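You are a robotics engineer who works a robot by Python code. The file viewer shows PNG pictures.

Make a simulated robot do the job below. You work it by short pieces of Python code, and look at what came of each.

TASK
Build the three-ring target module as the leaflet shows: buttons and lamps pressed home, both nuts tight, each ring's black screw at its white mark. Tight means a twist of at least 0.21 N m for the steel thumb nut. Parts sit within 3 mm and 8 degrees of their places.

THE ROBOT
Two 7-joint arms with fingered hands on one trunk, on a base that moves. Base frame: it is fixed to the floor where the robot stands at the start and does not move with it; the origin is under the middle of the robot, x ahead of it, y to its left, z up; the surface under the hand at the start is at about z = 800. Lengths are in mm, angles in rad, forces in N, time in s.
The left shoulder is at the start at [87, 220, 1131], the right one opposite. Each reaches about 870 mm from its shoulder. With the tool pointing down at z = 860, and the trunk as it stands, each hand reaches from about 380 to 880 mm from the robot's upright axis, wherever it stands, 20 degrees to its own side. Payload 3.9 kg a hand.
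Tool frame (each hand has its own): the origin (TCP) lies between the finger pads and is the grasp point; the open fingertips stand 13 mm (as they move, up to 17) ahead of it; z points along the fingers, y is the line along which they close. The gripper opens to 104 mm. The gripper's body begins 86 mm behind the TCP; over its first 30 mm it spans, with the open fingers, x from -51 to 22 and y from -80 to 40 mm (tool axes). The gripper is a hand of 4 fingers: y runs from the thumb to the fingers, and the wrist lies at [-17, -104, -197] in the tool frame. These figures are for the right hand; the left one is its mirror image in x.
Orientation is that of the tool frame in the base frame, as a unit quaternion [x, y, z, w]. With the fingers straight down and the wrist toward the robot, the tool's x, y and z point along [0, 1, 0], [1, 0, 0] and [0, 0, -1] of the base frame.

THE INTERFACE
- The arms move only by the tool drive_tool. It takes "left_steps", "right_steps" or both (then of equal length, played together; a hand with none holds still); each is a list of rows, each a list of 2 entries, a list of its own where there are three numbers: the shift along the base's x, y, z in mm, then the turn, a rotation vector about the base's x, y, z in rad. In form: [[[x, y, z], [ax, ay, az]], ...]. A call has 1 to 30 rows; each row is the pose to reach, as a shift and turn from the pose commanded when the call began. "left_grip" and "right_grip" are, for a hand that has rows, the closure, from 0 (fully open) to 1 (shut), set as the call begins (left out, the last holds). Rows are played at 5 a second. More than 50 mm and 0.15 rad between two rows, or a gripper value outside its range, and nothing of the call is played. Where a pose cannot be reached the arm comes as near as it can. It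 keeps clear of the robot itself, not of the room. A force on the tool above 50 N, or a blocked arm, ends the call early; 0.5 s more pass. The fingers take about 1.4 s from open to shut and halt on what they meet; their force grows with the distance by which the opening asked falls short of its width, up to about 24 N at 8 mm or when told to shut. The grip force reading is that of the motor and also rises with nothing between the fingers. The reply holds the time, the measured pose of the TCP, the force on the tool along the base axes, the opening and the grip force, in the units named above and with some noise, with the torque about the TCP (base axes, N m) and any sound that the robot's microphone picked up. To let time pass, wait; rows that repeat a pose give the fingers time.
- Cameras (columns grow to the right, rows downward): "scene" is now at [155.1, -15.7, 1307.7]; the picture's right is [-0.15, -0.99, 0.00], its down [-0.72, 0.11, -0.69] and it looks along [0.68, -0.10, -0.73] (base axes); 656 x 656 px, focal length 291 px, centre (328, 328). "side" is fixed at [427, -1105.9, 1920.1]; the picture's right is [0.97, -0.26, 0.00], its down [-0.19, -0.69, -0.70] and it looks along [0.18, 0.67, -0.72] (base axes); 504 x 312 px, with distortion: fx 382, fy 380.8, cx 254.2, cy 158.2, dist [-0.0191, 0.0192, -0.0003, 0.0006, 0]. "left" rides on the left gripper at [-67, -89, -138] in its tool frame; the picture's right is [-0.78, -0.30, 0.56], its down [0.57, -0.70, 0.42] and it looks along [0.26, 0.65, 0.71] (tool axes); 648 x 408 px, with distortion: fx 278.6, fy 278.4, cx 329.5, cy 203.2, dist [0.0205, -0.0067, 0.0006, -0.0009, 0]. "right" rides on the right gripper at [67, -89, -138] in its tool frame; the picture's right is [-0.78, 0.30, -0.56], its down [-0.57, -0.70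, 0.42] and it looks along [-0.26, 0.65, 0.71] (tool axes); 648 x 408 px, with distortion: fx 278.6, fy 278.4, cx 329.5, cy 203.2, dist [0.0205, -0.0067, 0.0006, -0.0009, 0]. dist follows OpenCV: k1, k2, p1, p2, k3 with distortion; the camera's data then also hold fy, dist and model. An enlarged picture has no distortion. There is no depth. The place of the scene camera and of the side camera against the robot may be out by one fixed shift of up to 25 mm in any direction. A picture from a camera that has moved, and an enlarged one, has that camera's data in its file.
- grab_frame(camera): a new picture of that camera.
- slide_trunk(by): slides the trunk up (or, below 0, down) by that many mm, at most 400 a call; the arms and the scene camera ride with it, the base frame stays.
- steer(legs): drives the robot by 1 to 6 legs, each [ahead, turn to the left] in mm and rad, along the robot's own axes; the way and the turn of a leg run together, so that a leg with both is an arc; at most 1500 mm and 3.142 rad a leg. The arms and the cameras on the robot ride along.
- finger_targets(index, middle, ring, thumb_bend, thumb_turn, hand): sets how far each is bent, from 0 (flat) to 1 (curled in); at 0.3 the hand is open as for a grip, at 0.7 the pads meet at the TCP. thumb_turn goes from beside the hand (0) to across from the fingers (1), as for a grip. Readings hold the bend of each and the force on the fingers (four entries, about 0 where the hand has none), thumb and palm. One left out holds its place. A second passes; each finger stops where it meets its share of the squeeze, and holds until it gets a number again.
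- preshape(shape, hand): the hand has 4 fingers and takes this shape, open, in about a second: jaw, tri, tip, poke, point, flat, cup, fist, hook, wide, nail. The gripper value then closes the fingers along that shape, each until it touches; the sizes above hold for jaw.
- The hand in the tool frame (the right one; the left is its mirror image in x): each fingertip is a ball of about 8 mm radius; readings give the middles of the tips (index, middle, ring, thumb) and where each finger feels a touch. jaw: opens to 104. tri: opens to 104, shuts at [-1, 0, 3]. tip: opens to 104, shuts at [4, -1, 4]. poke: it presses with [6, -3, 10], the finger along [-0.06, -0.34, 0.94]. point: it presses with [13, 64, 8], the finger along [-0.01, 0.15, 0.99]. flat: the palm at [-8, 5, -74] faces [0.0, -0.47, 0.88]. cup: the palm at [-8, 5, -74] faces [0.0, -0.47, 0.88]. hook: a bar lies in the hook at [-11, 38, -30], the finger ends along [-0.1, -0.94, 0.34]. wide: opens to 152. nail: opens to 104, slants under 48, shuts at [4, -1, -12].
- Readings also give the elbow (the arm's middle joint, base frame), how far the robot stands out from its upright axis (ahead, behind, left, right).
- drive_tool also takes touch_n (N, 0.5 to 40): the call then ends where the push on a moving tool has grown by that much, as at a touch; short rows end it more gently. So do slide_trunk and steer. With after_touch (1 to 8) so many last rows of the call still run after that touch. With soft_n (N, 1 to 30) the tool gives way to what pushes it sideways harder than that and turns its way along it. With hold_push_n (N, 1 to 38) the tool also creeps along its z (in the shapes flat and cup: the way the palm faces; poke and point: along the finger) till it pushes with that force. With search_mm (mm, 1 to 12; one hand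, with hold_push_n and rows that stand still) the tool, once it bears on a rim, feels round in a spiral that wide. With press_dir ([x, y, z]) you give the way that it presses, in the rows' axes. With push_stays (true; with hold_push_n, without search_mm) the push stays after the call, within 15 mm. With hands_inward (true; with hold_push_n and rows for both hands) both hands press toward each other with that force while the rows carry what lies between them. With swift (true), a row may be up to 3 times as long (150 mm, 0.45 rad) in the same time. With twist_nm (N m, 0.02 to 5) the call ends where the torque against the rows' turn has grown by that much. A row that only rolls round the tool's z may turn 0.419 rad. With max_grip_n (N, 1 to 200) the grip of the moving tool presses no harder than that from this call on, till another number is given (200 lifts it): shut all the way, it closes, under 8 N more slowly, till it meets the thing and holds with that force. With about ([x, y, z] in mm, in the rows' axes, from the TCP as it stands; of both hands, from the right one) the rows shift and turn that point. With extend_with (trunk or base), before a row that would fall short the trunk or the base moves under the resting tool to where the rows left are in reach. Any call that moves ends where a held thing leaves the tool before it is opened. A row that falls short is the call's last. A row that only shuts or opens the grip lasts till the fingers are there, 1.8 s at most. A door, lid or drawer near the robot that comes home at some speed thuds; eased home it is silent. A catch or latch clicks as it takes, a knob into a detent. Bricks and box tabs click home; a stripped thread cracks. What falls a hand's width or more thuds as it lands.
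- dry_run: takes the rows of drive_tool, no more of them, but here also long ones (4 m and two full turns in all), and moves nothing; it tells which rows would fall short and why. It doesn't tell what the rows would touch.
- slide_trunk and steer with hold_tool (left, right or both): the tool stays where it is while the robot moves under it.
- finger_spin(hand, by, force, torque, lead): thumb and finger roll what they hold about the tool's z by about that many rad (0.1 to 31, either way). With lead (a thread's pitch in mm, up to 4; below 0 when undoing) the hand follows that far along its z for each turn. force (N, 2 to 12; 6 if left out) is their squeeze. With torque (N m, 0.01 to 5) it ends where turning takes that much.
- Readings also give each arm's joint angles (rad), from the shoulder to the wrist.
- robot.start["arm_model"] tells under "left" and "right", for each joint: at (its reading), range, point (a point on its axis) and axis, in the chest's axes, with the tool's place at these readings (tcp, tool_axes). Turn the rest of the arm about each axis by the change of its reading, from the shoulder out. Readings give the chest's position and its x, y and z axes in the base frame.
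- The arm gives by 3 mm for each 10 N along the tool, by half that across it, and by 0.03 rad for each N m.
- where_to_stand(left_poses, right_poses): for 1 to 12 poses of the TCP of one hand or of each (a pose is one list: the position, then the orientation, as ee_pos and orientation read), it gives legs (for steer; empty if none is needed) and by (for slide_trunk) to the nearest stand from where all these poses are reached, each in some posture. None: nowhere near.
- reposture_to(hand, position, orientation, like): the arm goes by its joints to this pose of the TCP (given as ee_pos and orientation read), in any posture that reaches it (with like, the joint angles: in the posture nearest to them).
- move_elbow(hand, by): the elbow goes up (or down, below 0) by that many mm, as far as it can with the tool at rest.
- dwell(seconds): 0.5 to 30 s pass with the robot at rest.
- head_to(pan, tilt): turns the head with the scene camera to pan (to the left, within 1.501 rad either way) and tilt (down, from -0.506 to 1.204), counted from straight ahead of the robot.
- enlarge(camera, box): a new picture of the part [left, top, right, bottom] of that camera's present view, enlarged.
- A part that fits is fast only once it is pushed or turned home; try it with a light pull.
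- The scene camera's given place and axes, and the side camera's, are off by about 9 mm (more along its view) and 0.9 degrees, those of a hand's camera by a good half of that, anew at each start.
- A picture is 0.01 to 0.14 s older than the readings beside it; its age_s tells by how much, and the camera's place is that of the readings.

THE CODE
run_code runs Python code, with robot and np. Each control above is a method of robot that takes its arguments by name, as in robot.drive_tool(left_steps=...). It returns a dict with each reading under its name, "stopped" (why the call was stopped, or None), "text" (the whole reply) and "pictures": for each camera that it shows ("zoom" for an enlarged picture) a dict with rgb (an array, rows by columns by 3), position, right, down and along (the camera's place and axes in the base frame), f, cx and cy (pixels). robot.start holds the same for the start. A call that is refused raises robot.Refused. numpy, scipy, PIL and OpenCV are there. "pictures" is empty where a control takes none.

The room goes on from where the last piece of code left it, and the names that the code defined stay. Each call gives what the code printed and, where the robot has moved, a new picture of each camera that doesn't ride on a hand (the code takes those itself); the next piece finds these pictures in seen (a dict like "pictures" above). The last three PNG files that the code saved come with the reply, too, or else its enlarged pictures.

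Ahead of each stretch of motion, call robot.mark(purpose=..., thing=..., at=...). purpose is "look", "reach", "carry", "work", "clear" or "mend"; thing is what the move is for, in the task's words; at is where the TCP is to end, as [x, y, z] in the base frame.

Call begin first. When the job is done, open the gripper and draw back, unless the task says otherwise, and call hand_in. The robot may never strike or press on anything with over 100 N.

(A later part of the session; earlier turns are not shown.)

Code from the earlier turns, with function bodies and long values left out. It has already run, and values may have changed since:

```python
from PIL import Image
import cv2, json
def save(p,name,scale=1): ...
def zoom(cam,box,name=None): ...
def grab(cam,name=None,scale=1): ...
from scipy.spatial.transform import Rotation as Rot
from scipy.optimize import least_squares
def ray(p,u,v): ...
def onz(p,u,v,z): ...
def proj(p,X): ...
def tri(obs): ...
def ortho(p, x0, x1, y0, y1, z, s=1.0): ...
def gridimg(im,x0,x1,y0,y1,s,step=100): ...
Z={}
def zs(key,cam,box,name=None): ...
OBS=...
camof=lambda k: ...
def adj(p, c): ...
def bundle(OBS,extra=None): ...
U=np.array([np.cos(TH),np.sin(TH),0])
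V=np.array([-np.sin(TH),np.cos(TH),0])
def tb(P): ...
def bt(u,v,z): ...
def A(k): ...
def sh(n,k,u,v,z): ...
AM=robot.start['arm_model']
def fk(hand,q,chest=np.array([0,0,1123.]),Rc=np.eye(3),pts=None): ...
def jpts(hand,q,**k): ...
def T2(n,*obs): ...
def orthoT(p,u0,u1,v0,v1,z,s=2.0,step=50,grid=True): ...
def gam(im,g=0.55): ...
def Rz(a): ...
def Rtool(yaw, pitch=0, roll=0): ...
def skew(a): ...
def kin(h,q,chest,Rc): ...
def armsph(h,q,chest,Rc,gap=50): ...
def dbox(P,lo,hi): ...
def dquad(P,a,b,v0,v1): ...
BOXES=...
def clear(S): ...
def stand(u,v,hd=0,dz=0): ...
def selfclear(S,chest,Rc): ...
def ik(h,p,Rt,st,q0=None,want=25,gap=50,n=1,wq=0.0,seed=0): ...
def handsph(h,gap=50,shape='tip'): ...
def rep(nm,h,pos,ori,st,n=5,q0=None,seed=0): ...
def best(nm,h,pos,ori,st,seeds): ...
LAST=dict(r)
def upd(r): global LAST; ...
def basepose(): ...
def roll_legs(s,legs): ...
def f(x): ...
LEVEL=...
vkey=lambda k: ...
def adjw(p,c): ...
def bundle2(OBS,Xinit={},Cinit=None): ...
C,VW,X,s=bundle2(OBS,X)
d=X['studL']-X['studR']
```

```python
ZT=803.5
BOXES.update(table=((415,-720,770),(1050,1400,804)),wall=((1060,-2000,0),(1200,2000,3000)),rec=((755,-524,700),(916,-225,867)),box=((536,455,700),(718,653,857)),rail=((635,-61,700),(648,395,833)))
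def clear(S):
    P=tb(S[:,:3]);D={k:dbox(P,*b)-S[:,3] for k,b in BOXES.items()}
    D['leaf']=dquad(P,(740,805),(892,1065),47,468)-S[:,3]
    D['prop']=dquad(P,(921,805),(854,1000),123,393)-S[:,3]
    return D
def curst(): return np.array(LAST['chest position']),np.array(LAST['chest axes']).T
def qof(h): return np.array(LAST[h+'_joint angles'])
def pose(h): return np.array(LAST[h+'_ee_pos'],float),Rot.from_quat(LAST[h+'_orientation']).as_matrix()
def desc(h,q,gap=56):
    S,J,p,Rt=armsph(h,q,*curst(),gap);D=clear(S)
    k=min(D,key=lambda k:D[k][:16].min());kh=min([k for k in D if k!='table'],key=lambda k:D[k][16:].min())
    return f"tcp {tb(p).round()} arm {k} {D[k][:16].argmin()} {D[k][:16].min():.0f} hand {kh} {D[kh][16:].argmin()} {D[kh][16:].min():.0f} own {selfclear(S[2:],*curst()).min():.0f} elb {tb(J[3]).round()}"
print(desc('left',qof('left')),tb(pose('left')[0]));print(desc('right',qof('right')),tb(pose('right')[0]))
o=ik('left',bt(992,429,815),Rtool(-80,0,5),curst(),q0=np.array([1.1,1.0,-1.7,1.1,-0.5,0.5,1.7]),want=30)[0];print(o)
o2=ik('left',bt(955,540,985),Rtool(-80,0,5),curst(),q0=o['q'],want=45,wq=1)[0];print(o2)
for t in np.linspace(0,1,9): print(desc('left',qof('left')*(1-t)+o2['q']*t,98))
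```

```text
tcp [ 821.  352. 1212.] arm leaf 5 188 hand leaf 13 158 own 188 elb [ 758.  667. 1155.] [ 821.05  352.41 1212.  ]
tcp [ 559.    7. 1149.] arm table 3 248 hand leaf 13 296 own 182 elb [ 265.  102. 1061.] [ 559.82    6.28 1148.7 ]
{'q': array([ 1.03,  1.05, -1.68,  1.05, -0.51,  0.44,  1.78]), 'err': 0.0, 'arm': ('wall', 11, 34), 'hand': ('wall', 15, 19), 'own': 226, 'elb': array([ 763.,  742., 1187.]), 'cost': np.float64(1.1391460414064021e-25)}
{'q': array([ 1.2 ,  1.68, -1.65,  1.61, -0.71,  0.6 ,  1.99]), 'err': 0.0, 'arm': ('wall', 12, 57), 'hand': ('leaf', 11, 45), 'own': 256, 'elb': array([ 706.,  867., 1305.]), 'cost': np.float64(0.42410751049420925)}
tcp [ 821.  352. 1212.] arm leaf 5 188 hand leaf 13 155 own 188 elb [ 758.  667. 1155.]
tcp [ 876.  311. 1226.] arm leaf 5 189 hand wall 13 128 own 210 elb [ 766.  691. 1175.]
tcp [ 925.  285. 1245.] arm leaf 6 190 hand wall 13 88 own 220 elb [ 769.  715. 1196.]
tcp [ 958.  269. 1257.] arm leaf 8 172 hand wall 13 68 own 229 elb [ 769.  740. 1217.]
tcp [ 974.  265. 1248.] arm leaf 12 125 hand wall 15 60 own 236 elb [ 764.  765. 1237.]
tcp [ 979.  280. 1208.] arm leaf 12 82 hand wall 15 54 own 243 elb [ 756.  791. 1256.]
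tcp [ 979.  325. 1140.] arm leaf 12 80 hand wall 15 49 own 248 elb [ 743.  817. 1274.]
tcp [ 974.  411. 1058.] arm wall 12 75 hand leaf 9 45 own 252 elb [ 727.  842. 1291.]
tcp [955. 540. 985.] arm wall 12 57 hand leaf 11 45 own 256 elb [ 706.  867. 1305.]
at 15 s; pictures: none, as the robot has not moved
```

```python
def jac(h,q,st):
    J,Ax,p,Rt=kin(h,q,*st)
    return np.vstack([np.cross(Ax,p-J).T,200*Ax.T]),p,Rt,J
def track(h,q,p,Rt,st,it=8):
    q=q.copy();lo,hi=np.array(AM[h]['range']).T
    for i in range(it):
        Jm,pp,RR,J=jac(h,q,st);e=np.r_[p-pp,200*Rot.from_matrix(Rt@RR.T).as_rotvec()]
        q=np.clip(q+Jm.T@np.linalg.solve(Jm@Jm.T+4*np.eye(6),e),lo,hi)
    return q,np.linalg.norm(e)
def manifold(h,q,p,Rt,st,n=40,step=0.06,every=5):
    out=[]
    for sg in(-1,1):
        qq,_=track(h,q,p,Rt,st,20);prev=None;res=[]
        for i in range(n):
            nv=np.linalg.svd(jac(h,qq,st)[0])[2][-1]
            if prev is None: nv=nv*sg*np.sign(nv[2])
            elif nv@prev<0: nv=-nv
            prev=nv;qq,e=track(h,qq+step*nv,p,Rt,st,4)
            if e>3: break
            if i%every==every-1: res.append(qq.copy())
        out=res[::-1]+[track(h,q,p,Rt,st,20)[0]] if sg<0 else out+res
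    return out
for nm,pos,ori in (('g1',(992,429,815),(-80,0,5)),('g2',(992,328,815),(-45,0,-10))):
  for q0 in (np.array([1.1,1.0,-1.7,1.1,-0.5,0.5,1.7]),np.array([0.6,0.6,-0.6,1.3,1.0,-0.9,-0.3])):
    print(nm,q0)
    q=ik('left',bt(*pos),Rtool(*ori),curst(),q0=q0,want=0)[0]['q']
    for qq in manifold('left',q,bt(*pos),Rtool(*ori),curst(),n=48,every=8): print('  ',qq,desc('left',qq)[22:])
```

```text
g1 [ 1.1  1.  -1.7  1.1 -0.5  0.5  1.7]
   [ 1.48  0.94 -2.45  1.3   0.87  0.3   0.86] rm wall 14 35 hand wall 15 19 own 215 elb [ 777.  681. 1262.]
   [ 1.38  1.   -2.29  1.25  0.51  0.29  1.11] rm wall 15 35 hand wall 15 19 own 221 elb [ 776.  702. 1246.]
   [ 1.27  1.03 -2.12  1.18  0.16  0.32  1.36] rm wall 15 35 hand wall 15 19 own 224 elb [ 773.  718. 1228.]
   [ 1.16  1.05 -1.92  1.11 -0.18  0.37  1.59] rm wall 15 35 hand wall 15 19 own 226 elb [ 769.  731. 1209.]
   [ 1.03  1.05 -1.68  1.05 -0.51  0.44  1.78] rm wall 11 34 hand wall 15 19 own 226 elb [ 763.  742. 1187.]
   [ 0.89  1.03 -1.4   1.   -0.82  0.53  1.92] rm wall 12 25 hand wall 15 19 own 223 elb [ 754.  750. 1162.]
   [ 0.76  0.97 -1.09  0.96 -1.12  0.64  2.02] rm wall 12 18 hand wall 15 19 own 217 elb [ 743.  754. 1135.]
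   [ 0.64  0.88 -0.77  0.94 -1.42  0.76  2.06] rm wall 12 15 hand wall 15 19 own 206 elb [ 728.  752. 1105.]
   [ 0.54  0.75 -0.44  0.93 -1.7   0.89  2.06] rm wall 12 15 hand wall 15 19 own 190 elb [ 711.  742. 1075.]
   [ 0.49  0.59 -0.13  0.94 -1.99  1.03  2.02] rm wall 12 18 hand wall 15 19 own 168 elb [ 691.  722. 1047.]
   [ 0.47  0.42  0.18  0.97 -2.27  1.15  1.94] rm wall 12 23 hand wall 15 19 own 141 elb [ 670.  693. 1025.]
g1 [ 0.6  0.6 -0.6  1.3  1.  -0.9 -0.3]
   [ 1.32  1.03 -1.9   1.3   2.35 -0.29 -0.84] rm leaf 12 -1 hand wall 15 19 own 222 elb [ 775.  707. 1244.]
   [ 1.18  1.07 -1.69  1.34  2.01 -0.34 -0.63] rm leaf 12 -4 hand wall 15 19 own 227 elb [ 771.  730. 1221.]
   [ 0.98  1.08 -1.4   1.36  1.74 -0.45 -0.52] rm leaf 12 -4 hand wall 15 19 own 228 elb [ 761.  752. 1188.]
   [ 0.77  1.02 -1.07  1.36  1.52 -0.6  -0.5 ] rm leaf 12 -3 hand wall 15 19 own 223 elb [ 745.  765. 1146.]
   [ 0.59  0.89 -0.73  1.34  1.32 -0.78 -0.54] rm leaf 12 -4 hand wall 15 19 own 208 elb [ 723.  763. 1101.]
   [ 0.48  0.7  -0.43  1.32  1.11 -0.96 -0.64] rm leaf 12 -4 hand wall 15 19 own 181 elb [ 696.  744. 1057.]
   [ 0.44  0.48 -0.14  1.29  0.89 -1.13 -0.76] rm leaf 12 -3 hand wall 15 19 own 146 elb [ 668.  706. 1023.]
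   [ 0.47  0.25  0.13  1.26  0.65 -1.27 -0.92] rm leaf 10 1 hand wall 15 19 own 110 elb [ 645.  655. 1008.]
   [ 0.56  0.06  0.42  1.22  0.4  -1.35 -1.09] rm leaf 9 -6 hand wall 15 19 own 86 elb [ 631.  602. 1012.]
   [ 0.7  -0.09  0.73  1.17  0.15 -1.39 -1.26] rm leaf 9 -19 hand wall 15 19 own 80 elb [ 626.  555. 1033.]
   [ 0.88 -0.17  1.06  1.13 -0.08 -1.39 -1.43] rm leaf 9 -27 hand wall 15 19 own 90 elb [ 630.  518. 1063.]
   [ 1.06 -0.2   1.4   1.08 -0.31 -1.34 -1.57] rm leaf 9 -30 hand wall 15 19 own 105 elb [ 641.  493. 1099.]
   [ 1.25 -0.16  1.74  1.04 -0.55 -1.27 -1.71] rm leaf 8 -27 hand wall 15 19 own 121 elb [ 656.  480. 1137.]
g2 [ 1.1  1.  -1.7  1.1 -0.5  0.5  1.7]
   [ 0.84  0.77 -1.1   1.19  1.04 -0.58  0.53] rm leaf 9 -33 hand prop 6 -4 own 195 elb [ 743.  697. 1117.]
   [ 1.02  0.85 -1.46  1.21  1.16 -0.42  0.69] rm leaf 9 -29 hand prop 6 -4 own 206 elb [ 761.  689. 1160.]
   [ 1.21  0.85 -1.81  1.22  1.23 -0.25  0.87] rm leaf 9 -27 hand prop 6 -4 own 208 elb [ 771.  669. 1198.]
   [ 1.36  0.8  -2.11  1.21  1.16 -0.09  1.15] rm leaf 9 -22 hand prop 6 -4 own 204 elb [ 773.  646. 1224.]
   [ 1.39  0.78 -2.23  1.17  0.89  0.    1.5 ] rm leaf 9 -9 hand prop 6 -4 own 203 elb [ 772.  640. 1229.]
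   [ 1.38  0.78 -2.26  1.12  0.56  0.06  1.84] rm leaf 9 6 hand prop 6 -4 own 203 elb [ 772.  641. 1225.]
   [ 1.35  0.79 -2.22  1.05  0.21  0.11  2.15] rm leaf 9 18 hand prop 6 -4 own 204 elb [ 772.  646. 1218.]
   [ 1.3   0.8  -2.13  0.97 -0.15  0.17  2.44] rm leaf 9 28 hand prop 6 -4 own 204 elb [ 771.  653. 1207.]
   [ 1.22  0.81 -1.96  0.9  -0.51  0.24  2.67] rm leaf 14 30 hand prop 6 -4 own 205 elb [ 769.  661. 1193.]
   [ 1.13  0.81 -1.72  0.85 -0.86  0.33  2.85] rm wall 12 27 hand prop 6 -4 own 204 elb [ 765.  669. 1175.]
   [ 1.02  0.8  -1.43  0.81 -1.19  0.43  2.96] rm wall 12 21 hand prop 6 -4 own 201 elb [ 758.  677. 1153.]
   [ 0.89  0.75 -1.11  0.8  -1.5   0.54  3.  ] rm wall 12 18 hand prop 6 -4 own 194 elb [ 748.  682. 1127.]
   [ 0.78  0.67 -0.77  0.79 -1.79  0.65  2.98] rm wall 12 19 hand prop 6 -4 own 183 elb [ 733.  682. 1100.]
g2 [ 0.6  0.6 -0.6  1.3  1.  -0.9 -0.3]
   [ 1.31  0.79 -2.15  0.99 -0.08  0.16  2.38] rm leaf 9 26 hand prop 6 -4 own 204 elb [ 771.  651. 1209.]
   [ 1.35  0.78 -2.23  1.06  0.28  0.1   2.09] rm leaf 9 16 hand prop 6 -4 own 204 elb [ 772.  645. 1219.]
   [ 1.38  0.78 -2.26  1.13  0.62  0.05  1.77] rm leaf 9 3 hand prop 6 -4 own 203 elb [ 772.  641. 1226.]
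   [ 1.39  0.78 -2.22  1.18  0.95 -0.01  1.43] rm leaf 9 -12 hand prop 6 -4 own 203 elb [ 772.  640. 1229.]
   [ 1.34  0.81 -2.06  1.21  1.2  -0.12  1.08] rm leaf 9 -24 hand prop 6 -4 own 205 elb [ 773.  650. 1221.]
   [ 1.17  0.85 -1.74  1.22  1.22 -0.29  0.83] rm leaf 9 -28 hand prop 6 -4 own 208 elb [ 769.  674. 1191.]
   [ 0.98  0.84 -1.38  1.21  1.14 -0.45  0.66] rm leaf 9 -30 hand prop 6 -4 own 204 elb [ 758.  692. 1151.]
   [ 0.8   0.75 -1.03  1.19  1.02 -0.62  0.5 ] rm leaf 9 -35 hand prop 6 -4 own 191 elb [ 738.  696. 1109.]
   [ 0.67  0.6  -0.7   1.16  0.86 -0.77  0.33] rm leaf 9 -43 hand prop 6 -4 own 168 elb [ 712.  685. 1068.]
   [ 0.59  0.41 -0.38  1.12  0.67 -0.9   0.15] rm leaf 9 -46 hand prop 6 -4 own 138 elb [ 682.  657. 1038.]
   [ 0.59  0.21 -0.07  1.08  0.46 -1.   -0.04] rm leaf 9 -43 hand prop 6 -4 own 107 elb [ 654.  618. 1024.]
   [ 0.64  0.02  0.25  1.04  0.24 -1.06 -0.23] rm leaf 9 -41 hand prop 6 -4 own 85 elb [ 634.  574. 1027.]
   [ 0.75 -0.13  0.58  1.    0.02 -1.07 -0.41] rm leaf 9 -40 hand prop 6 -4 own 80 elb [ 622.  534. 1044.]
at 15 s; pictures: none, as the robot has not moved
```

```python
def mclear(h,q,gap=56):
    S,J,p,Rt=armsph(h,q,*curst(),gap);D=clear(S);return min(d.min() for d in D.values()),p
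def jpath(h,q1,q0=None,gap=98):
    q0=qof(h) if q0 is None else q0
    res=[mclear(h,q0*(1-t)+q1*t,gap) for t in np.linspace(0,1,17)];P=np.array([x[1] for x in res])
    d=(P[-1]-P[0]);d/=np.linalg.norm(d);dev=np.linalg.norm(np.cross(P-P[0],d),axis=1).max()
    return round(min(x[0] for x in res)),round(dev),round(np.linalg.norm(np.diff(P,axis=0),axis=1).sum())
for pos in ((950,540,1000),(930,580,1040)):
    q=ik('left',bt(*pos),Rtool(-80,0,5),curst(),q0=np.array([1.0,1.4,-1.5,1.5,-0.7,0.5,1.9]),want=0)[0]['q']
    for qq in manifold('left',q,bt(*pos),Rtool(-80,0,5),curst(),n=40,every=8): print(qq,desc('left',qq),jpath('left',qq))
```

```text
[ 1.79  1.67 -2.32  1.66 -0.5   0.53  1.85] tcp [ 950.  540. 1000.] arm wall 11 72 hand leaf 11 42 own 246 elb [ 703.  855. 1346.] (42, 167, 580)
[ 1.51  1.7  -1.98  1.65 -0.64  0.58  1.95] tcp [ 950.  540. 1000.] arm wall 12 65 hand leaf 11 42 own 252 elb [ 702.  864. 1328.] (42, 169, 579)
[ 1.22  1.71 -1.63  1.63 -0.75  0.63  2.03] tcp [ 950.  540. 1000.] arm wall 12 59 hand leaf 11 42 own 256 elb [ 701.  871. 1311.] (42, 176, 580)
[ 0.92  1.69 -1.28  1.62 -0.85  0.68  2.1 ] tcp [ 950.  540. 1000.] arm wall 12 54 hand leaf 11 42 own 259 elb [ 699.  878. 1293.] (42, 189, 586)
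[ 0.64  1.64 -0.92  1.59 -0.97  0.75  2.17] tcp [ 950.  540. 1000.] arm wall 12 50 hand leaf 11 42 own 262 elb [ 697.  883. 1269.] (26, 206, 604)
[ 0.41  1.53 -0.58  1.56 -1.14  0.86  2.24] tcp [ 950.  540. 1000.] arm wall 12 45 hand leaf 11 42 own 264 elb [ 694.  888. 1235.] (10, 226, 641)
[ 0.27  1.35 -0.27  1.53 -1.37  1.02  2.3 ] tcp [ 950.  540. 1000.] arm wall 12 41 hand leaf 11 42 own 259 elb [ 689.  884. 1185.] (7, 246, 700)
[ 0.22  1.12 -0.02  1.53 -1.62  1.23  2.32] tcp [ 950.  540. 1000.] arm wall 12 40 hand leaf 11 42 own 243 elb [ 681.  865. 1127.] (17, 263, 771)
[ 0.24  0.86  0.2   1.54 -1.88  1.44  2.28] tcp [ 950.  540. 1000.] arm wall 12 43 hand leaf 11 42 own 214 elb [ 671.  827. 1072.] (31, 279, 848)
[ 1.85  1.88 -2.26  1.74 -0.71  0.68  1.97] tcp [ 930.  580. 1040.] arm wall 12 83 hand leaf 12 57 own 254 elb [ 663.  897. 1341.] (47, 154, 615)
[ 1.52  1.89 -1.91  1.75 -0.73  0.7   1.99] tcp [ 930.  580. 1040.] arm wall 12 82 hand leaf 12 57 own 256 elb [ 663.  899. 1336.] (47, 160, 595)
[ 1.19  1.89 -1.56  1.75 -0.73  0.71  2.01] tcp [ 930.  580. 1040.] arm wall 12 81 hand leaf 12 57 own 258 elb [ 663.  901. 1332.] (46, 171, 578)
[ 0.86  1.88 -1.21  1.74 -0.73  0.72  2.03] tcp [ 930.  580. 1040.] arm wall 12 80 hand leaf 12 57 own 259 elb [ 663.  903. 1327.] (47, 185, 567)
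[ 0.53  1.87 -0.87  1.72 -0.76  0.74  2.05] tcp [ 930.  580. 1040.] arm wall 12 78 hand leaf 12 57 own 261 elb [ 662.  905. 1320.] (21, 202, 566)
[ 0.23  1.82 -0.51  1.69 -0.83  0.78  2.1 ] tcp [ 930.  580. 1040.] arm wall 12 75 hand leaf 12 57 own 264 elb [ 662.  909. 1305.] (-4, 222, 584)
[ 0.04  1.67 -0.2   1.65 -1.03  0.89  2.2 ] tcp [ 930.  580. 1040.] arm wall 12 68 hand leaf 12 57 own 268 elb [ 662.  917. 1266.] (-12, 244, 633)
[ 0.03  1.43  0.01  1.63 -1.31  1.09  2.29] tcp [ 930.  580. 1040.] arm wall 12 62 hand leaf 12 57 own 267 elb [ 662.  915. 1202.] (-1, 261, 703)
[ 0.08  1.16  0.18  1.63 -1.57  1.32  2.33] tcp [ 930.  580. 1040.] arm wall 12 60 hand leaf 12 57 own 252 elb [ 661.  892. 1135.] (17, 277, 781)
at 15 s; pictures: none, as the robot has not moved
```

```python
pos=bt(905,560,1100);Rt=Rtool(-78,0,5)
q=ik('left',pos,Rt,curst(),q0=np.array([1.3,1.8,-1.6,1.7,-0.7,0.7,2.0]),want=0,wq=2)[0]['q']
print(q,desc('left',q),jpath('left',q))
if jpath('left',q)[0]>55:
    r=upd(robot.reposture_to(hand='left',position=list(pos),orientation=list(Rot.from_matrix(Rt).as_quat()),like=list(q)))
    print(r['stopped'],r['t'],qof('left'),desc('left',qof('left')))
    L=grab('left','a.png',1.6)
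```

```text
[ 1.35  1.95 -1.53  1.84 -0.87  0.8   2.26] tcp [ 905.  560. 1100.] arm wall 12 94 hand leaf 13 59 own 255 elb [ 648.  908. 1343.] (49, 172, 604)
at 15 s; pictures: none, as the robot has not moved
```

```python
for t in np.linspace(0,1,7): print(desc('left',qof('left')*(1-t)+q*t,98))
r=upd(robot.reposture_to(hand='left',position=[float(a) for a in pos],orientation=[float(a) for a in Rot.from_matrix(Rt).as_quat()],like=[float(a) for a in q]))
print(r['stopped'],r['t'],qof('left'),desc('left',qof('left')),r['left_ft_force'])
L=grab('left','a.png',1.6)
```

```text
tcp [ 821.  352. 1212.] arm leaf 5 188 hand leaf 13 155 own 188 elb [ 758.  667. 1155.]
tcp [ 894.  305. 1271.] arm leaf 5 206 hand wall 13 116 own 216 elb [ 769.  707. 1195.]
tcp [ 929.  281. 1336.] arm wall 15 204 hand wall 13 101 own 232 elb [ 768.  749. 1235.]
tcp [ 924.  274. 1354.] arm wall 15 186 hand wall 15 111 own 242 elb [ 755.  791. 1272.]
tcp [ 913.  301. 1301.] arm wall 12 154 hand wall 15 119 own 249 elb [ 730.  834. 1304.]
tcp [ 915.  393. 1198.] arm wall 12 112 hand leaf 10 107 own 254 elb [ 694.  873. 1328.]
tcp [ 905.  560. 1100.] arm wall 12 94 hand leaf 13 49 own 255 elb [ 648.  908. 1343.]
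None 18.6 [ 1.23  1.96 -1.42  1.85 -0.86  0.79  2.26] tcp [ 905.  561. 1100.] arm wall 12 95 hand leaf 13 60 own 255 elb [ 648.  910. 1345.] [-0.4, 0.0, 0.0]
at 19 s; pictures: scene, side, a.png
```

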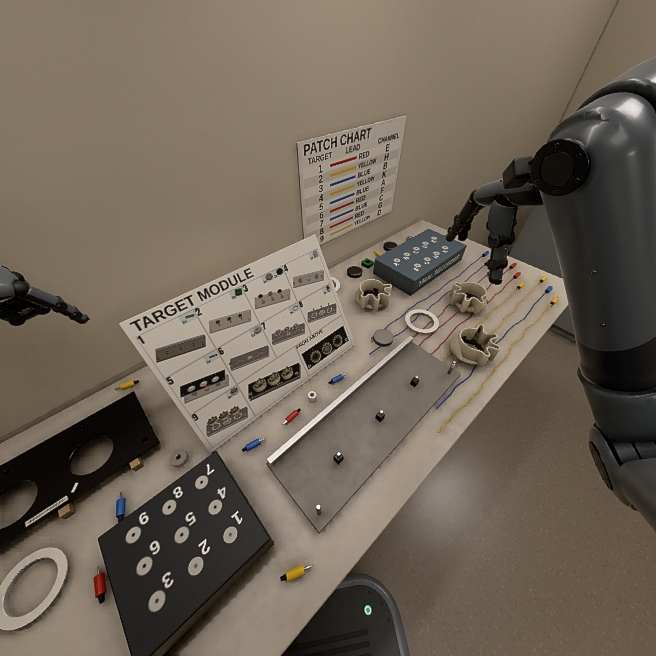

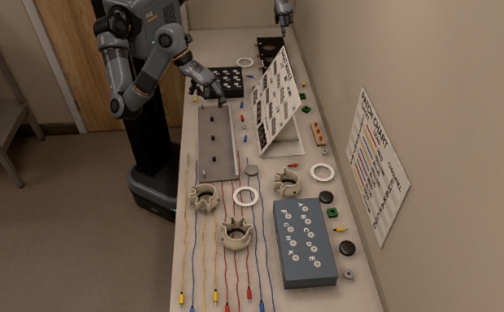

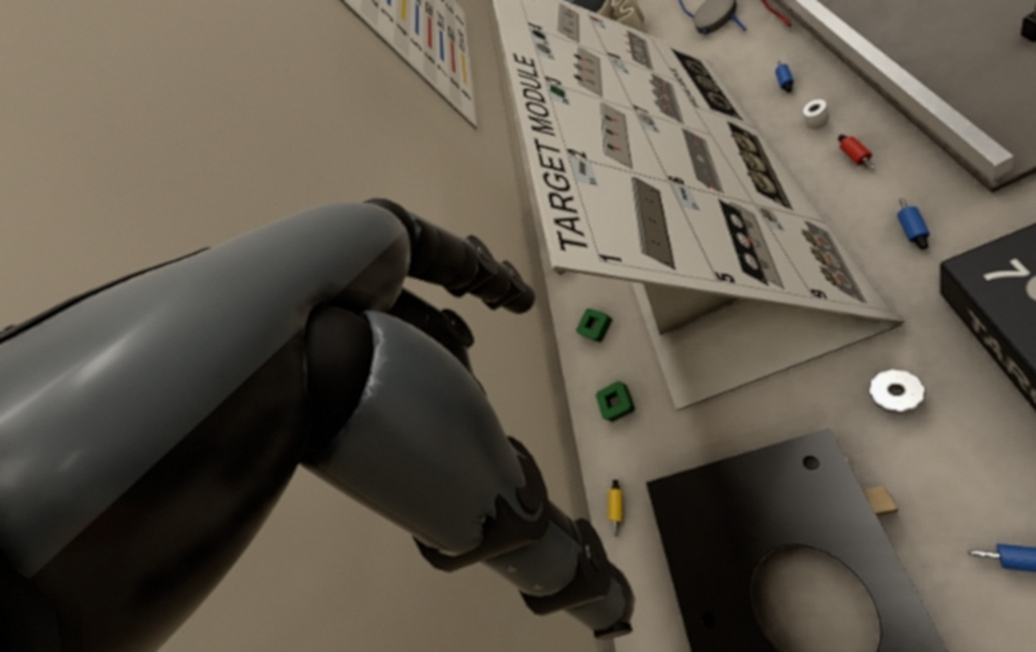

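```python
zs('l_B1','left',[330,150,570,300],'a.png')
zs('l_B2','left',[400,0,648,160],'b.png')
zs('l_B3','left',[380,230,648,408],'c.png')
```

```text
at 19 s; pictures: a.png, b.png, c.png
```

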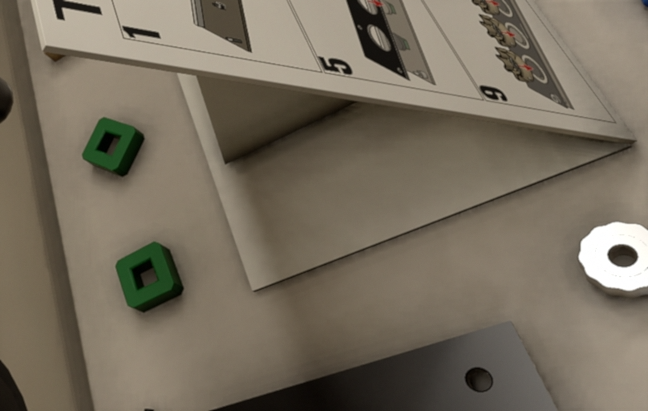

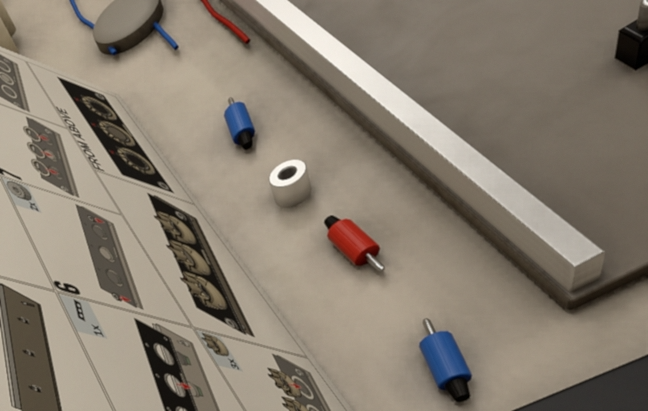

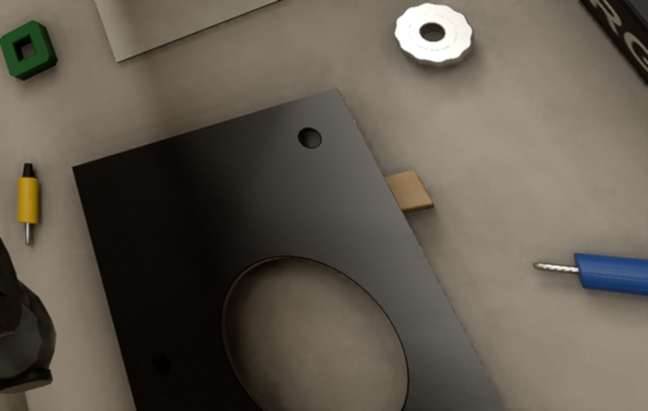

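```python
OBS['l_B1']=dict(g1=(144,274),g2=(108,145),nutL=(623,255),tpH3=(479,380))
OBS['l_B2']=dict(sp1=(288,172),redtip=(382,271),railBL=(573,265),railFL=(604,251),blue2=(231,98),wA=(177,48),wC=(112,52))
OBS['l_B3']=dict(nutL=(433,32),tpH3=(310,138),lh3=(162,364),g1=(25,49))
OBS['sd_3'].update(g1=(203,157),g2=(228,240))
LEVEL+= [('g1','g2','g3'),('mk3','tpH3','lh3')]
def refit():
    global C,VW,X
    C,VW,X,s=bundle2(OBS,X)
    for c in C: print(c,C[c][:3],np.degrees(C[c][3:]))
    print('rms',np.sqrt(np.mean(s.fun**2)),np.abs(s.fun).max())
def A(k):
    q=adj(Z[k],C[camof(k)])
    return adjw(q,VW[vkey(k)]) if vkey(k) in VW else q
refit()
for n in ('g1','g2','g3','nutL','tpH3','pin1','pin2','pin3','studL','studR','sp1','railFL'): print(n,tb(X[n]))
sh('prop foot','l_B1',226,163,806);sh('prop foot2','l_B1',354,101,806);sh('stand corner','l_B1',254,290,806);sh('leaf TL','l_B1',45,50,1065)
o,d=ray(A('l_B1'),196,76);vv=tb(onz(A('l_B1'),226,163,806))[1];print('prop edge',tb(o+d*(vv-o@V)/(d@V)))
Image.fromarray(orthoT(A('l_B1'),930,1070,280,480,X['g1'][2],s=4,step=20)).save('a.png')
```

```text
scene [-3.77  4.11 32.33] [-0.05  0.11  0.38]
side [11.03 -0.23 -2.36] [-0.16 -0.01 -0.12]
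left [-4.55 -0.8   7.02] [-0.32  0.02  0.39]
right [ 2.25 -0.52 -0.03] [0.22 0.19 0.23]
rms 0.5793830248932487 2.5989415278566796
g1 [998.37 435.46 812.27]
g2 [997.96 334.45 812.22]
g3 [ 968.74 -256.2   812.24]
nutL [777.99 518.03 816.25]
tpH3 [851.08 551.05 826.06]
pin1 [560.05 292.83 843.49]
pin2 [560.11 167.85 843.45]
pin3 [560.27  42.81 843.48]
studL [520.06 379.81 855.9 ]
studR [520.13 -44.09 855.92]
sp1 [699.91 238.11 820.12]
railFL [638.55 395.03 832.07]
prop foot [974.89 240.62 806.  ] [927.12 385.7  806.  ]
prop foot2 [893.75 253.43 806.  ] [844.97 386.06 806.  ]
stand corner [998.17 320.66 806.  ] [937.99 468.35 806.  ]
leaf TL [ 959.54  325.34 1065.  ] [ 899.09  467.12 1065.  ]
prop edge [899.95 385.7  902.4 ]
at 19 s; pictures: a.png
```

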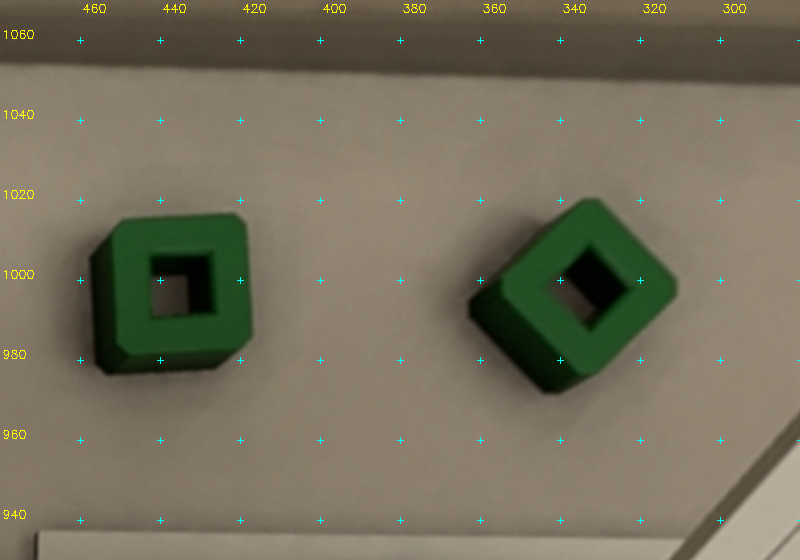

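```python
from scipy.spatial.transform import Slerp
from scipy.ndimage import gaussian_filter1d
BOXES.update(wall=((1062,-2000,0),(1200,2000,3000)),plate=((828,528,700),(986,987,827)))
def clear(S):
    P=tb(S[:,:3]);D={k:dbox(P,*b)-S[:,3] for k,b in BOXES.items()}
    D['leaf']=dquad(P,(744,805),(897,1065),47,468)-S[:,3]
    D['prop']=dquad(P,(927,805),(869,1011),123,388)-S[:,3]
    return D
def mkpath(h,wps,v=200,w=0.6,rnd=15,n=None,nmin=2,start=None):
    P0,Rs=pose(h) if start is None else start
    Ps=[P0]+[np.array(p,float) for p,_ in wps];RR=[Rs]
    for _,Rr in wps: RR.append(RR[-1] if Rr is None else Rr)
    seg=[max(np.linalg.norm(Ps[i+1]-Ps[i])/v,Rot.from_matrix(RR[i+1]@RR[i].T).magnitude()/w,1e-4) for i in range(len(wps))]
    T=np.r_[0,np.cumsum(seg)];tt=np.linspace(0,T[-1],400)
    P=np.array([np.interp(tt,T,np.array(Ps)[:,k]) for k in range(3)]).T
    Q=Slerp(T,Rot.from_matrix(RR))(tt).as_quat()
    for i in range(1,400):
        if Q[i]@Q[i-1]<0: Q[i]*=-1
    Y=np.c_[P,Q]
    if len(wps)>1 and rnd:
        sg=min(rnd/v/T[-1]*400,60);pad=int(4*sg)+1
        Yp=np.vstack([2*Y[0]-Y[pad:0:-1],Y,2*Y[-1]-Y[-2:-pad-2:-1]]);Y=gaussian_filter1d(Yp,sg,axis=0)[pad:pad+400]
    if n is None: n=max(nmin,int(np.ceil(T[-1]/0.2))+2)
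    vel=np.minimum(1,np.minimum(np.arange(1,n+1),np.arange(n,0,-1))/2.5);s=np.cumsum(vel)/vel.sum()*399
    Ys=np.array([np.interp(s,np.arange(400),Y[:,k]) for k in range(7)]).T
    poses=[(y[:3],Rot.from_quat(y[3:]).as_matrix()) for y in Ys]
    rows=[[[float(a) for a in p-P0],[float(a) for a in Rot.from_matrix(Rr@Rs.T).as_rotvec()]] for p,Rr in poses]
    return rows,poses
def simpath(h,poses,gap=56,verbose=True):
    q=qof(h);worst=(1e9,None)
    for p,Rr in poses:
        q,e=track(h,q,p,Rr,curst(),5);S,J,_,_=armsph(h,q,*curst(),gap);D=clear(S);D['table'][16:]=1e3
        k=min(D,key=lambda k:D[k].min())
        if D[k].min()<worst[0]: worst=(round(D[k].min()),k,int(D[k].argmin()),tb(p).round())
    if verbose: print('sim',h,'worst',worst,'end',q,'err %.1f'%e,desc(h,q,gap))
    return worst,q
def stat(h):
    p,Rr=pose(h);y=Rr[:,1]
    print(h,'t',LAST['t'],'stopped',LAST['stopped'],'tcp',tb(p),'yaw %.1f'%np.degrees(np.arctan2(y@V,y@U)),'F',LAST[h+'_ft_force'],'T',LAST[h+'_torque'],'gap',LAST[h+'_finger_gap'],'gf',LAST[h+'_finger_force'],LAST[h+'_finger forces'])
    print('  q',qof(h),desc(h,qof(h))[22:])
KNOWN=None
def extras(r):
    ks=[k for k in r if not k.startswith(('left_','right_')) and k not in('stopped','text','t','pictures','trunk travel left (down, up)','robot x, y, heading','stands out','chest position','chest axes','head pan, tilt')]
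    ks+=[k for k in r if k.startswith(('left_','right_')) and k not in robot.start]
    for k in ks: print('  ',k,':',r[k])
def go(h,wps,grip=None,v=200,w=0.6,rnd=15,hold=0,nmin=2,quiet=False,**kw):
    rows,poses=mkpath(h,wps,v,w,rnd,nmin=nmin);rows+=[rows[-1]]*hold
    a={h+'_steps':rows}
    if grip is not None: a[h+'_grip']=grip
    r=upd(robot.drive_tool(**a,**kw))
    if not quiet: stat(h);extras(r)
    return r
def Rpinch(h,yaw,roll=0,skew=10,pitch=0):
    # yaw and roll of the thumb-to-index line; skew is that line's angle against the tool's y
    sg=1 if h=='left' else -1
    return Rtool(yaw,pitch,roll)@Rz(-sg*np.radians(skew))
Rr=Rpinch('left',-87,0);d=Rr@np.array([-9,51,0]);print(np.degrees(np.arctan2(d@V,d@U)))
q0=np.array([1.1,1.0,-1.7,1.1,-0.5,0.5,1.7])
for pos,yaw,roll in (((998,434,815),-87,5),((998,434,815),-87,12),((998,333,815),-136,30),((998,333,815),-136,38),((998,333,815),-136,45)):
    Rr=Rpinch('left',yaw,roll);o=ik('left',bt(*pos),Rr,curst(),q0=q0,want=0)[0];print(yaw,roll,o['q'],o['err'],desc('left',o['q']))
    for qq in manifold('left',o['q'],bt(*pos),Rr,curst(),n=24,every=12): print('     ',qq,desc('left',qq)[22:])
```

```text
-87.00797980144132
-87 5 [ 1.03  1.06 -1.69  1.06 -0.47  0.4   1.78] 0.0 tcp [998. 434. 815.] arm wall 15 35 hand wall 15 14 own 226 elb [ 763.  746. 1189.]
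      [ 1.35  1.02 -2.25  1.26  0.56  0.25  1.08] rm wall 15 35 hand wall 15 14 own 222 elb [ 776.  710. 1244.]
      [ 1.2   1.05 -2.02  1.16  0.03  0.3   1.46] rm wall 15 35 hand wall 15 14 own 226 elb [ 771.  730. 1219.]
      [ 1.03  1.06 -1.69  1.06 -0.47  0.4   1.78] rm wall 15 35 hand wall 15 14 own 226 elb [ 763.  746. 1189.]
      [ 0.82  1.01 -1.27  0.98 -0.95  0.54  2.  ] rm wall 12 24 hand wall 15 14 own 222 elb [ 750.  757. 1152.]
      [ 0.63  0.89 -0.79  0.94 -1.39  0.71  2.1 ] rm wall 12 17 hand wall 15 14 own 208 elb [ 729.  757. 1109.]
-87 12 [ 1.    1.1  -1.66  1.16 -0.6   0.25  1.82] 0.0 tcp [998. 434. 815.] arm leaf 14 46 hand wall 15 20 own 230 elb [ 761.  759. 1191.]
      [ 1.21  1.1  -2.    1.36  0.44  0.06  0.97] rm leaf 14 52 hand wall 15 20 own 230 elb [ 770.  742. 1226.]
      [ 1.13  1.1  -1.9   1.26 -0.08  0.14  1.43] rm leaf 14 48 hand wall 15 20 own 230 elb [ 767.  748. 1213.]
      [ 1.    1.1  -1.66  1.16 -0.6   0.25  1.82] rm leaf 14 46 hand wall 15 20 own 230 elb [ 761.  759. 1191.]
      [ 0.8   1.06 -1.27  1.09 -1.08  0.4   2.07] rm wall 12 38 hand wall 15 20 own 226 elb [ 748.  770. 1157.]
      [ 0.59  0.94 -0.8   1.06 -1.5   0.59  2.17] rm wall 12 32 hand wall 15 20 own 213 elb [ 725.  774. 1109.]
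-136 30 [ 0.92  0.65 -1.32  0.52 -0.46  0.88  0.68] 0.0 tcp [998. 333. 815.] arm wall 14 10 hand prop 12 15 own 181 elb [ 740.  657. 1115.]
      [ 1.21  0.71 -2.2   0.77  0.54  0.76  0.35] rm wall 14 8 hand prop 12 15 own 196 elb [ 763.  643. 1177.]
      [ 1.05  0.72 -1.77  0.64  0.03  0.79  0.55] rm wall 14 9 hand prop 12 15 own 191 elb [ 754.  659. 1143.]
      [ 0.92  0.65 -1.32  0.52 -0.46  0.88  0.68] rm wall 14 10 hand prop 12 15 own 181 elb [ 740.  657. 1115.]
      [ 0.83  0.56 -0.84  0.43 -0.96  0.98  0.75] rm wall 14 11 hand prop 12 15 own 169 elb [ 728.  647. 1097.]
      [ 0.79  0.46 -0.34  0.4  -1.46  1.07  0.77] rm wall 13 11 hand prop 12 15 own 159 elb [ 718.  636. 1086.]
-136 38 [ 0.89  0.76 -1.43  0.73 -0.18  0.72  0.44] 0.0 tcp [998. 333. 815.] arm wall 14 25 hand prop 11 9 own 192 elb [ 744.  688. 1119.]
      [ 1.25  0.76 -2.24  0.95  0.83  0.69 -0.  ] rm wall 14 21 hand prop 11 9 own 202 elb [ 768.  654. 1190.]
      [ 1.05  0.8  -1.84  0.85  0.32  0.66  0.23] rm wall 14 23 hand prop 11 9 own 201 elb [ 759.  681. 1155.]
      [ 0.89  0.76 -1.43  0.73 -0.18  0.72  0.44] rm wall 14 25 hand prop 11 9 own 192 elb [ 744.  688. 1119.]
      [ 0.76  0.66 -0.98  0.63 -0.68  0.82  0.59] rm wall 14 26 hand prop 11 9 own 177 elb [ 727.  682. 1090.]
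      [ 0.69  0.53 -0.51  0.56 -1.18  0.94  0.66] rm wall 14 26 hand prop 11 9 own 161 elb [ 711.  667. 1069.]
-136 45 [ 0.83  0.79 -1.4   0.83 -0.02  0.64  0.21] 0.0 tcp [998. 333. 815.] arm plate 12 23 hand prop 11 3 own 195 elb [ 741.  705. 1114.]
      [ 1.22  0.8  -2.18  1.04  0.98  0.67 -0.27] rm wall 14 33 hand prop 11 3 own 205 elb [ 769.  666. 1188.]
      [ 1.01  0.84 -1.79  0.95  0.48  0.61 -0.04] rm plate 12 32 hand prop 11 3 own 205 elb [ 758.  696. 1151.]
      [ 0.83  0.79 -1.4   0.83 -0.02  0.64  0.21] rm plate 12 23 hand prop 11 3 own 195 elb [ 741.  705. 1114.]
      [ 0.7   0.69 -0.99  0.72 -0.53  0.74  0.4 ] rm plate 12 19 hand prop 11 3 own 179 elb [ 721.  700. 1081.]
      [ 0.62  0.55 -0.54  0.64 -1.04  0.86  0.51] rm plate 12 18 hand prop 11 3 own 159 elb [ 702.  684. 1057.]
at 19 s; pictures: none, as the robot has not moved
```

```python
Rg1=Rpinch('left',-87,10)
wps=[(bt(975,530,985),Rg1),(bt(996,436,872),Rg1)]
w,qe=simpath('left',mkpath('left',wps)[1])
if w[0]>15:
    robot.mark(purpose='reach',thing='green holder',at=[float(a) for a in bt(998,434,812)])
    r=go('left',wps,grip=0.42,v=170);print(r['left_fingertips'])
    L=grab('left','a.png',1.6)
```

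```text
sim left worst (20, 'wall', 31, array([996., 436., 872.])) end [ 1.05  1.21 -1.57  1.24 -0.86  0.38  2.09] err 0.0 tcp [996. 436. 872.] arm wall 12 34 hand wall 15 20 own 238 elb [ 760.  777. 1219.]
left t 21.2 stopped None tcp [994.48 434.67 872.1 ] yaw -77.1 F [0.3, 1.0, 0.3] T [0.02, -0.01, -0.01] gap 61.6 gf 0.0 [0.0, 0.0, 0.1, 0.1, 0.1, 0.0]
  q [ 1.08  1.22 -1.61  1.25 -0.83  0.37  2.08] rm wall 12 35 hand leaf 6 19 own 238 elb [ 761.  776. 1222.]
   left joints allow a turn about the tool's z of : [1.222, -0.175]
[[-10.0, 37.1, 4.0], [10.3, -3.1, -45.4], [31.3, -7.2, -54.4], [0.0, -39.2, 3.2]]
at 21 s; pictures: scene, side, a.png
```

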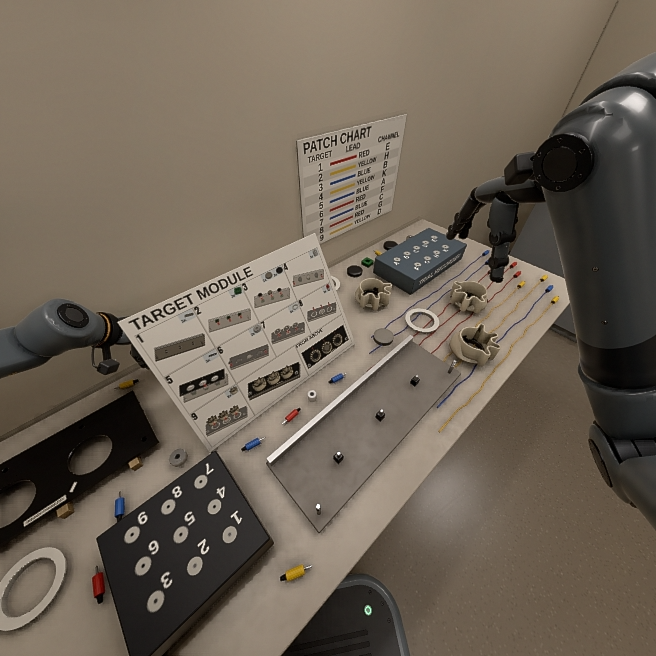

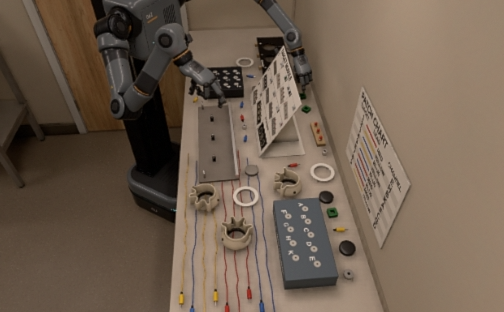

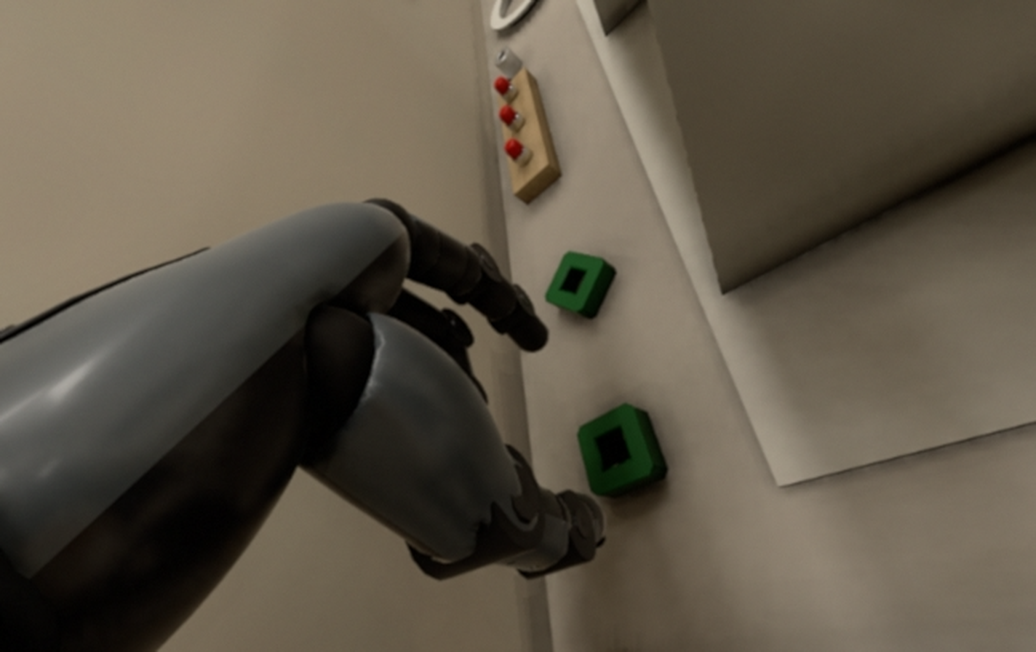

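```python
zs('l_C1','left',[280,140,500,370]);zs('l_C2','left',[270,0,450,140],'b.png');zs('sd_C','side',[280,65,340,115],'c.png')
def tipsW(h):
    p,Rr=pose(h);return np.array(LAST[h+'_fingertips'])@Rr.T+p
def drawtips(k,h,name,ids=(0,3),sc=2,pts=[]):
    q=A(k);im=cv2.resize(Z[k]['rgb'],None,fx=sc,fy=sc,interpolation=cv2.INTER_CUBIC);im=np.ascontiguousarray(gam(im,0.7))
    for i in ids:
        P=tipsW(h)[i];uv=(proj(q,P)[0]+0.5)*sc;rad=8*q['f']/((P-q['position'])@q['along'])*sc
        cv2.circle(im,(int(uv[0]),int(uv[1])),int(rad),(255,255,0),1)
    for P in pts:
        uv=(proj(q,P)[0]+0.5)*sc;cv2.drawMarker(im,(int(uv[0]),int(uv[1])),(255,0,255),cv2.MARKER_CROSS,9,1)
    Image.fromarray(im).save(name)
drawtips('l_C1','left','a.png',pts=[X['g1'],X['g2']]);drawtips('sd_C','left','c.png',pts=[X['g1'],X['g2']])
```

```text
at 21 s; pictures: b.png, a.png, c.png
```

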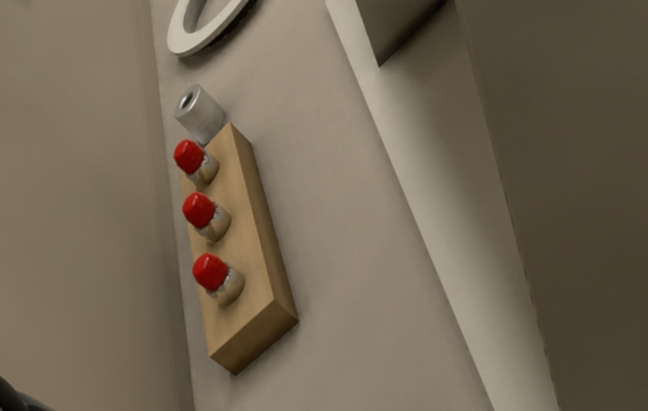

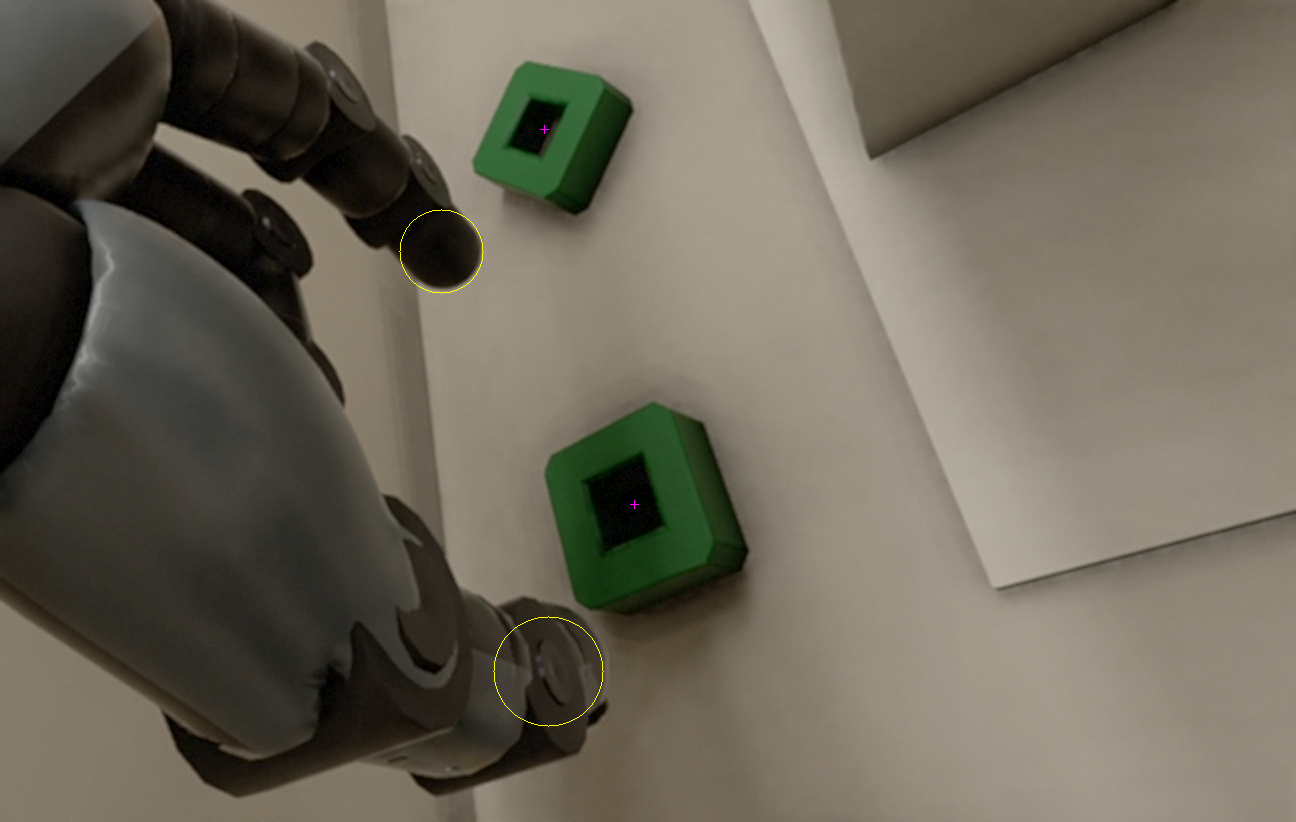

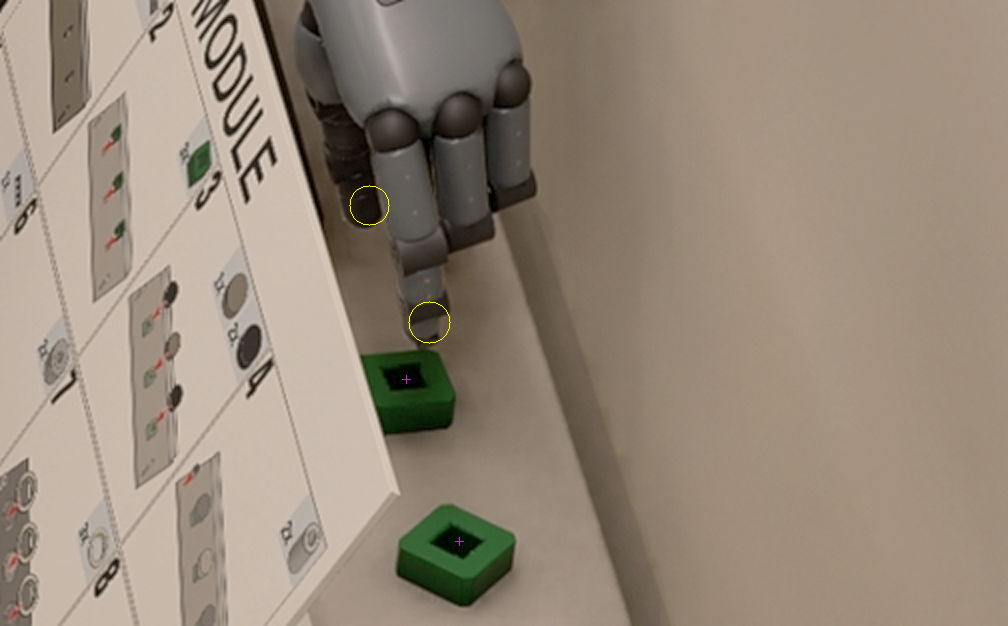

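```python
P1=sh('g1','l_C1',311.8,250.3,813);P2=sh('g2','l_C1',268.3,63.3,813)
OBS['l_C1']=dict(g1=(311.8,250.3),g2=(268.3,63.3));OBS['l_C2']=dict(sp2=(187,100))
def tcp_for(pc,Rr,off): return np.array(pc)-Rr@np.array(off,float)
offL=(-4.5,-0.8,4)
tgt=tcp_for([P1[0],P1[1],811.5],Rg1,offL);print(tb(tgt))
r=go('left',[(tgt+[0,0,25],Rg1),(tgt+[0,0,7],Rg1)],v=100,quiet=True)
r=go('left',[(tgt+[0,0,-5],Rg1)],v=15,touch_n=2.5)
print(tb(tipsW('left')))
zs('l_C3','left',[250,130,450,330]);drawtips('l_C3','left','a.png',pts=[P1])
```

```text
g1 [1054.34  277.64  813.  ] [1000.03  434.35  813.  ]
g2 [1038.33  177.79  813.  ] [999.35 333.22 813.  ]
[1003.83  434.54  816.23]
left t 23.7 stopped stopped in row 3 (left hand): the force on the tool changed by as much as was asked; the commanded pose now lies on the row's line, as far along as the tool got tcp [1006.53  434.59  828.9 ] yaw -77.1 F [1.4, 0.2, 3.4] T [0.17, 0.02, -0.02] gap 63.1 gf 0.1 [0.1, 0.0, 0.0, 0.0, 3.2, 0.0]
  q [ 0.99  1.1  -1.56  1.1  -0.76  0.37  1.96] ] arm wall 12 33 hand wall 15 10 own 230 elb [ 760.  759. 1187.]
   left joints allow a turn about the tool's z of : [0.873, -0.349]
   stopped in row 3 (left hand) : the force on the tool changed by as much as was asked; the commanded pose now lies on the row's line, as far along as the tool got
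   left_touch : [None, None, None, [-5.2, -43.1, 12.9]]
[[1005.91  396.28  823.97]
 [1007.78  439.03  875.33]
 [1025.43  447.54  887.77]
 [ 997.17  472.09  825.54]]
at 24 s; pictures: scene, side, a.png
```

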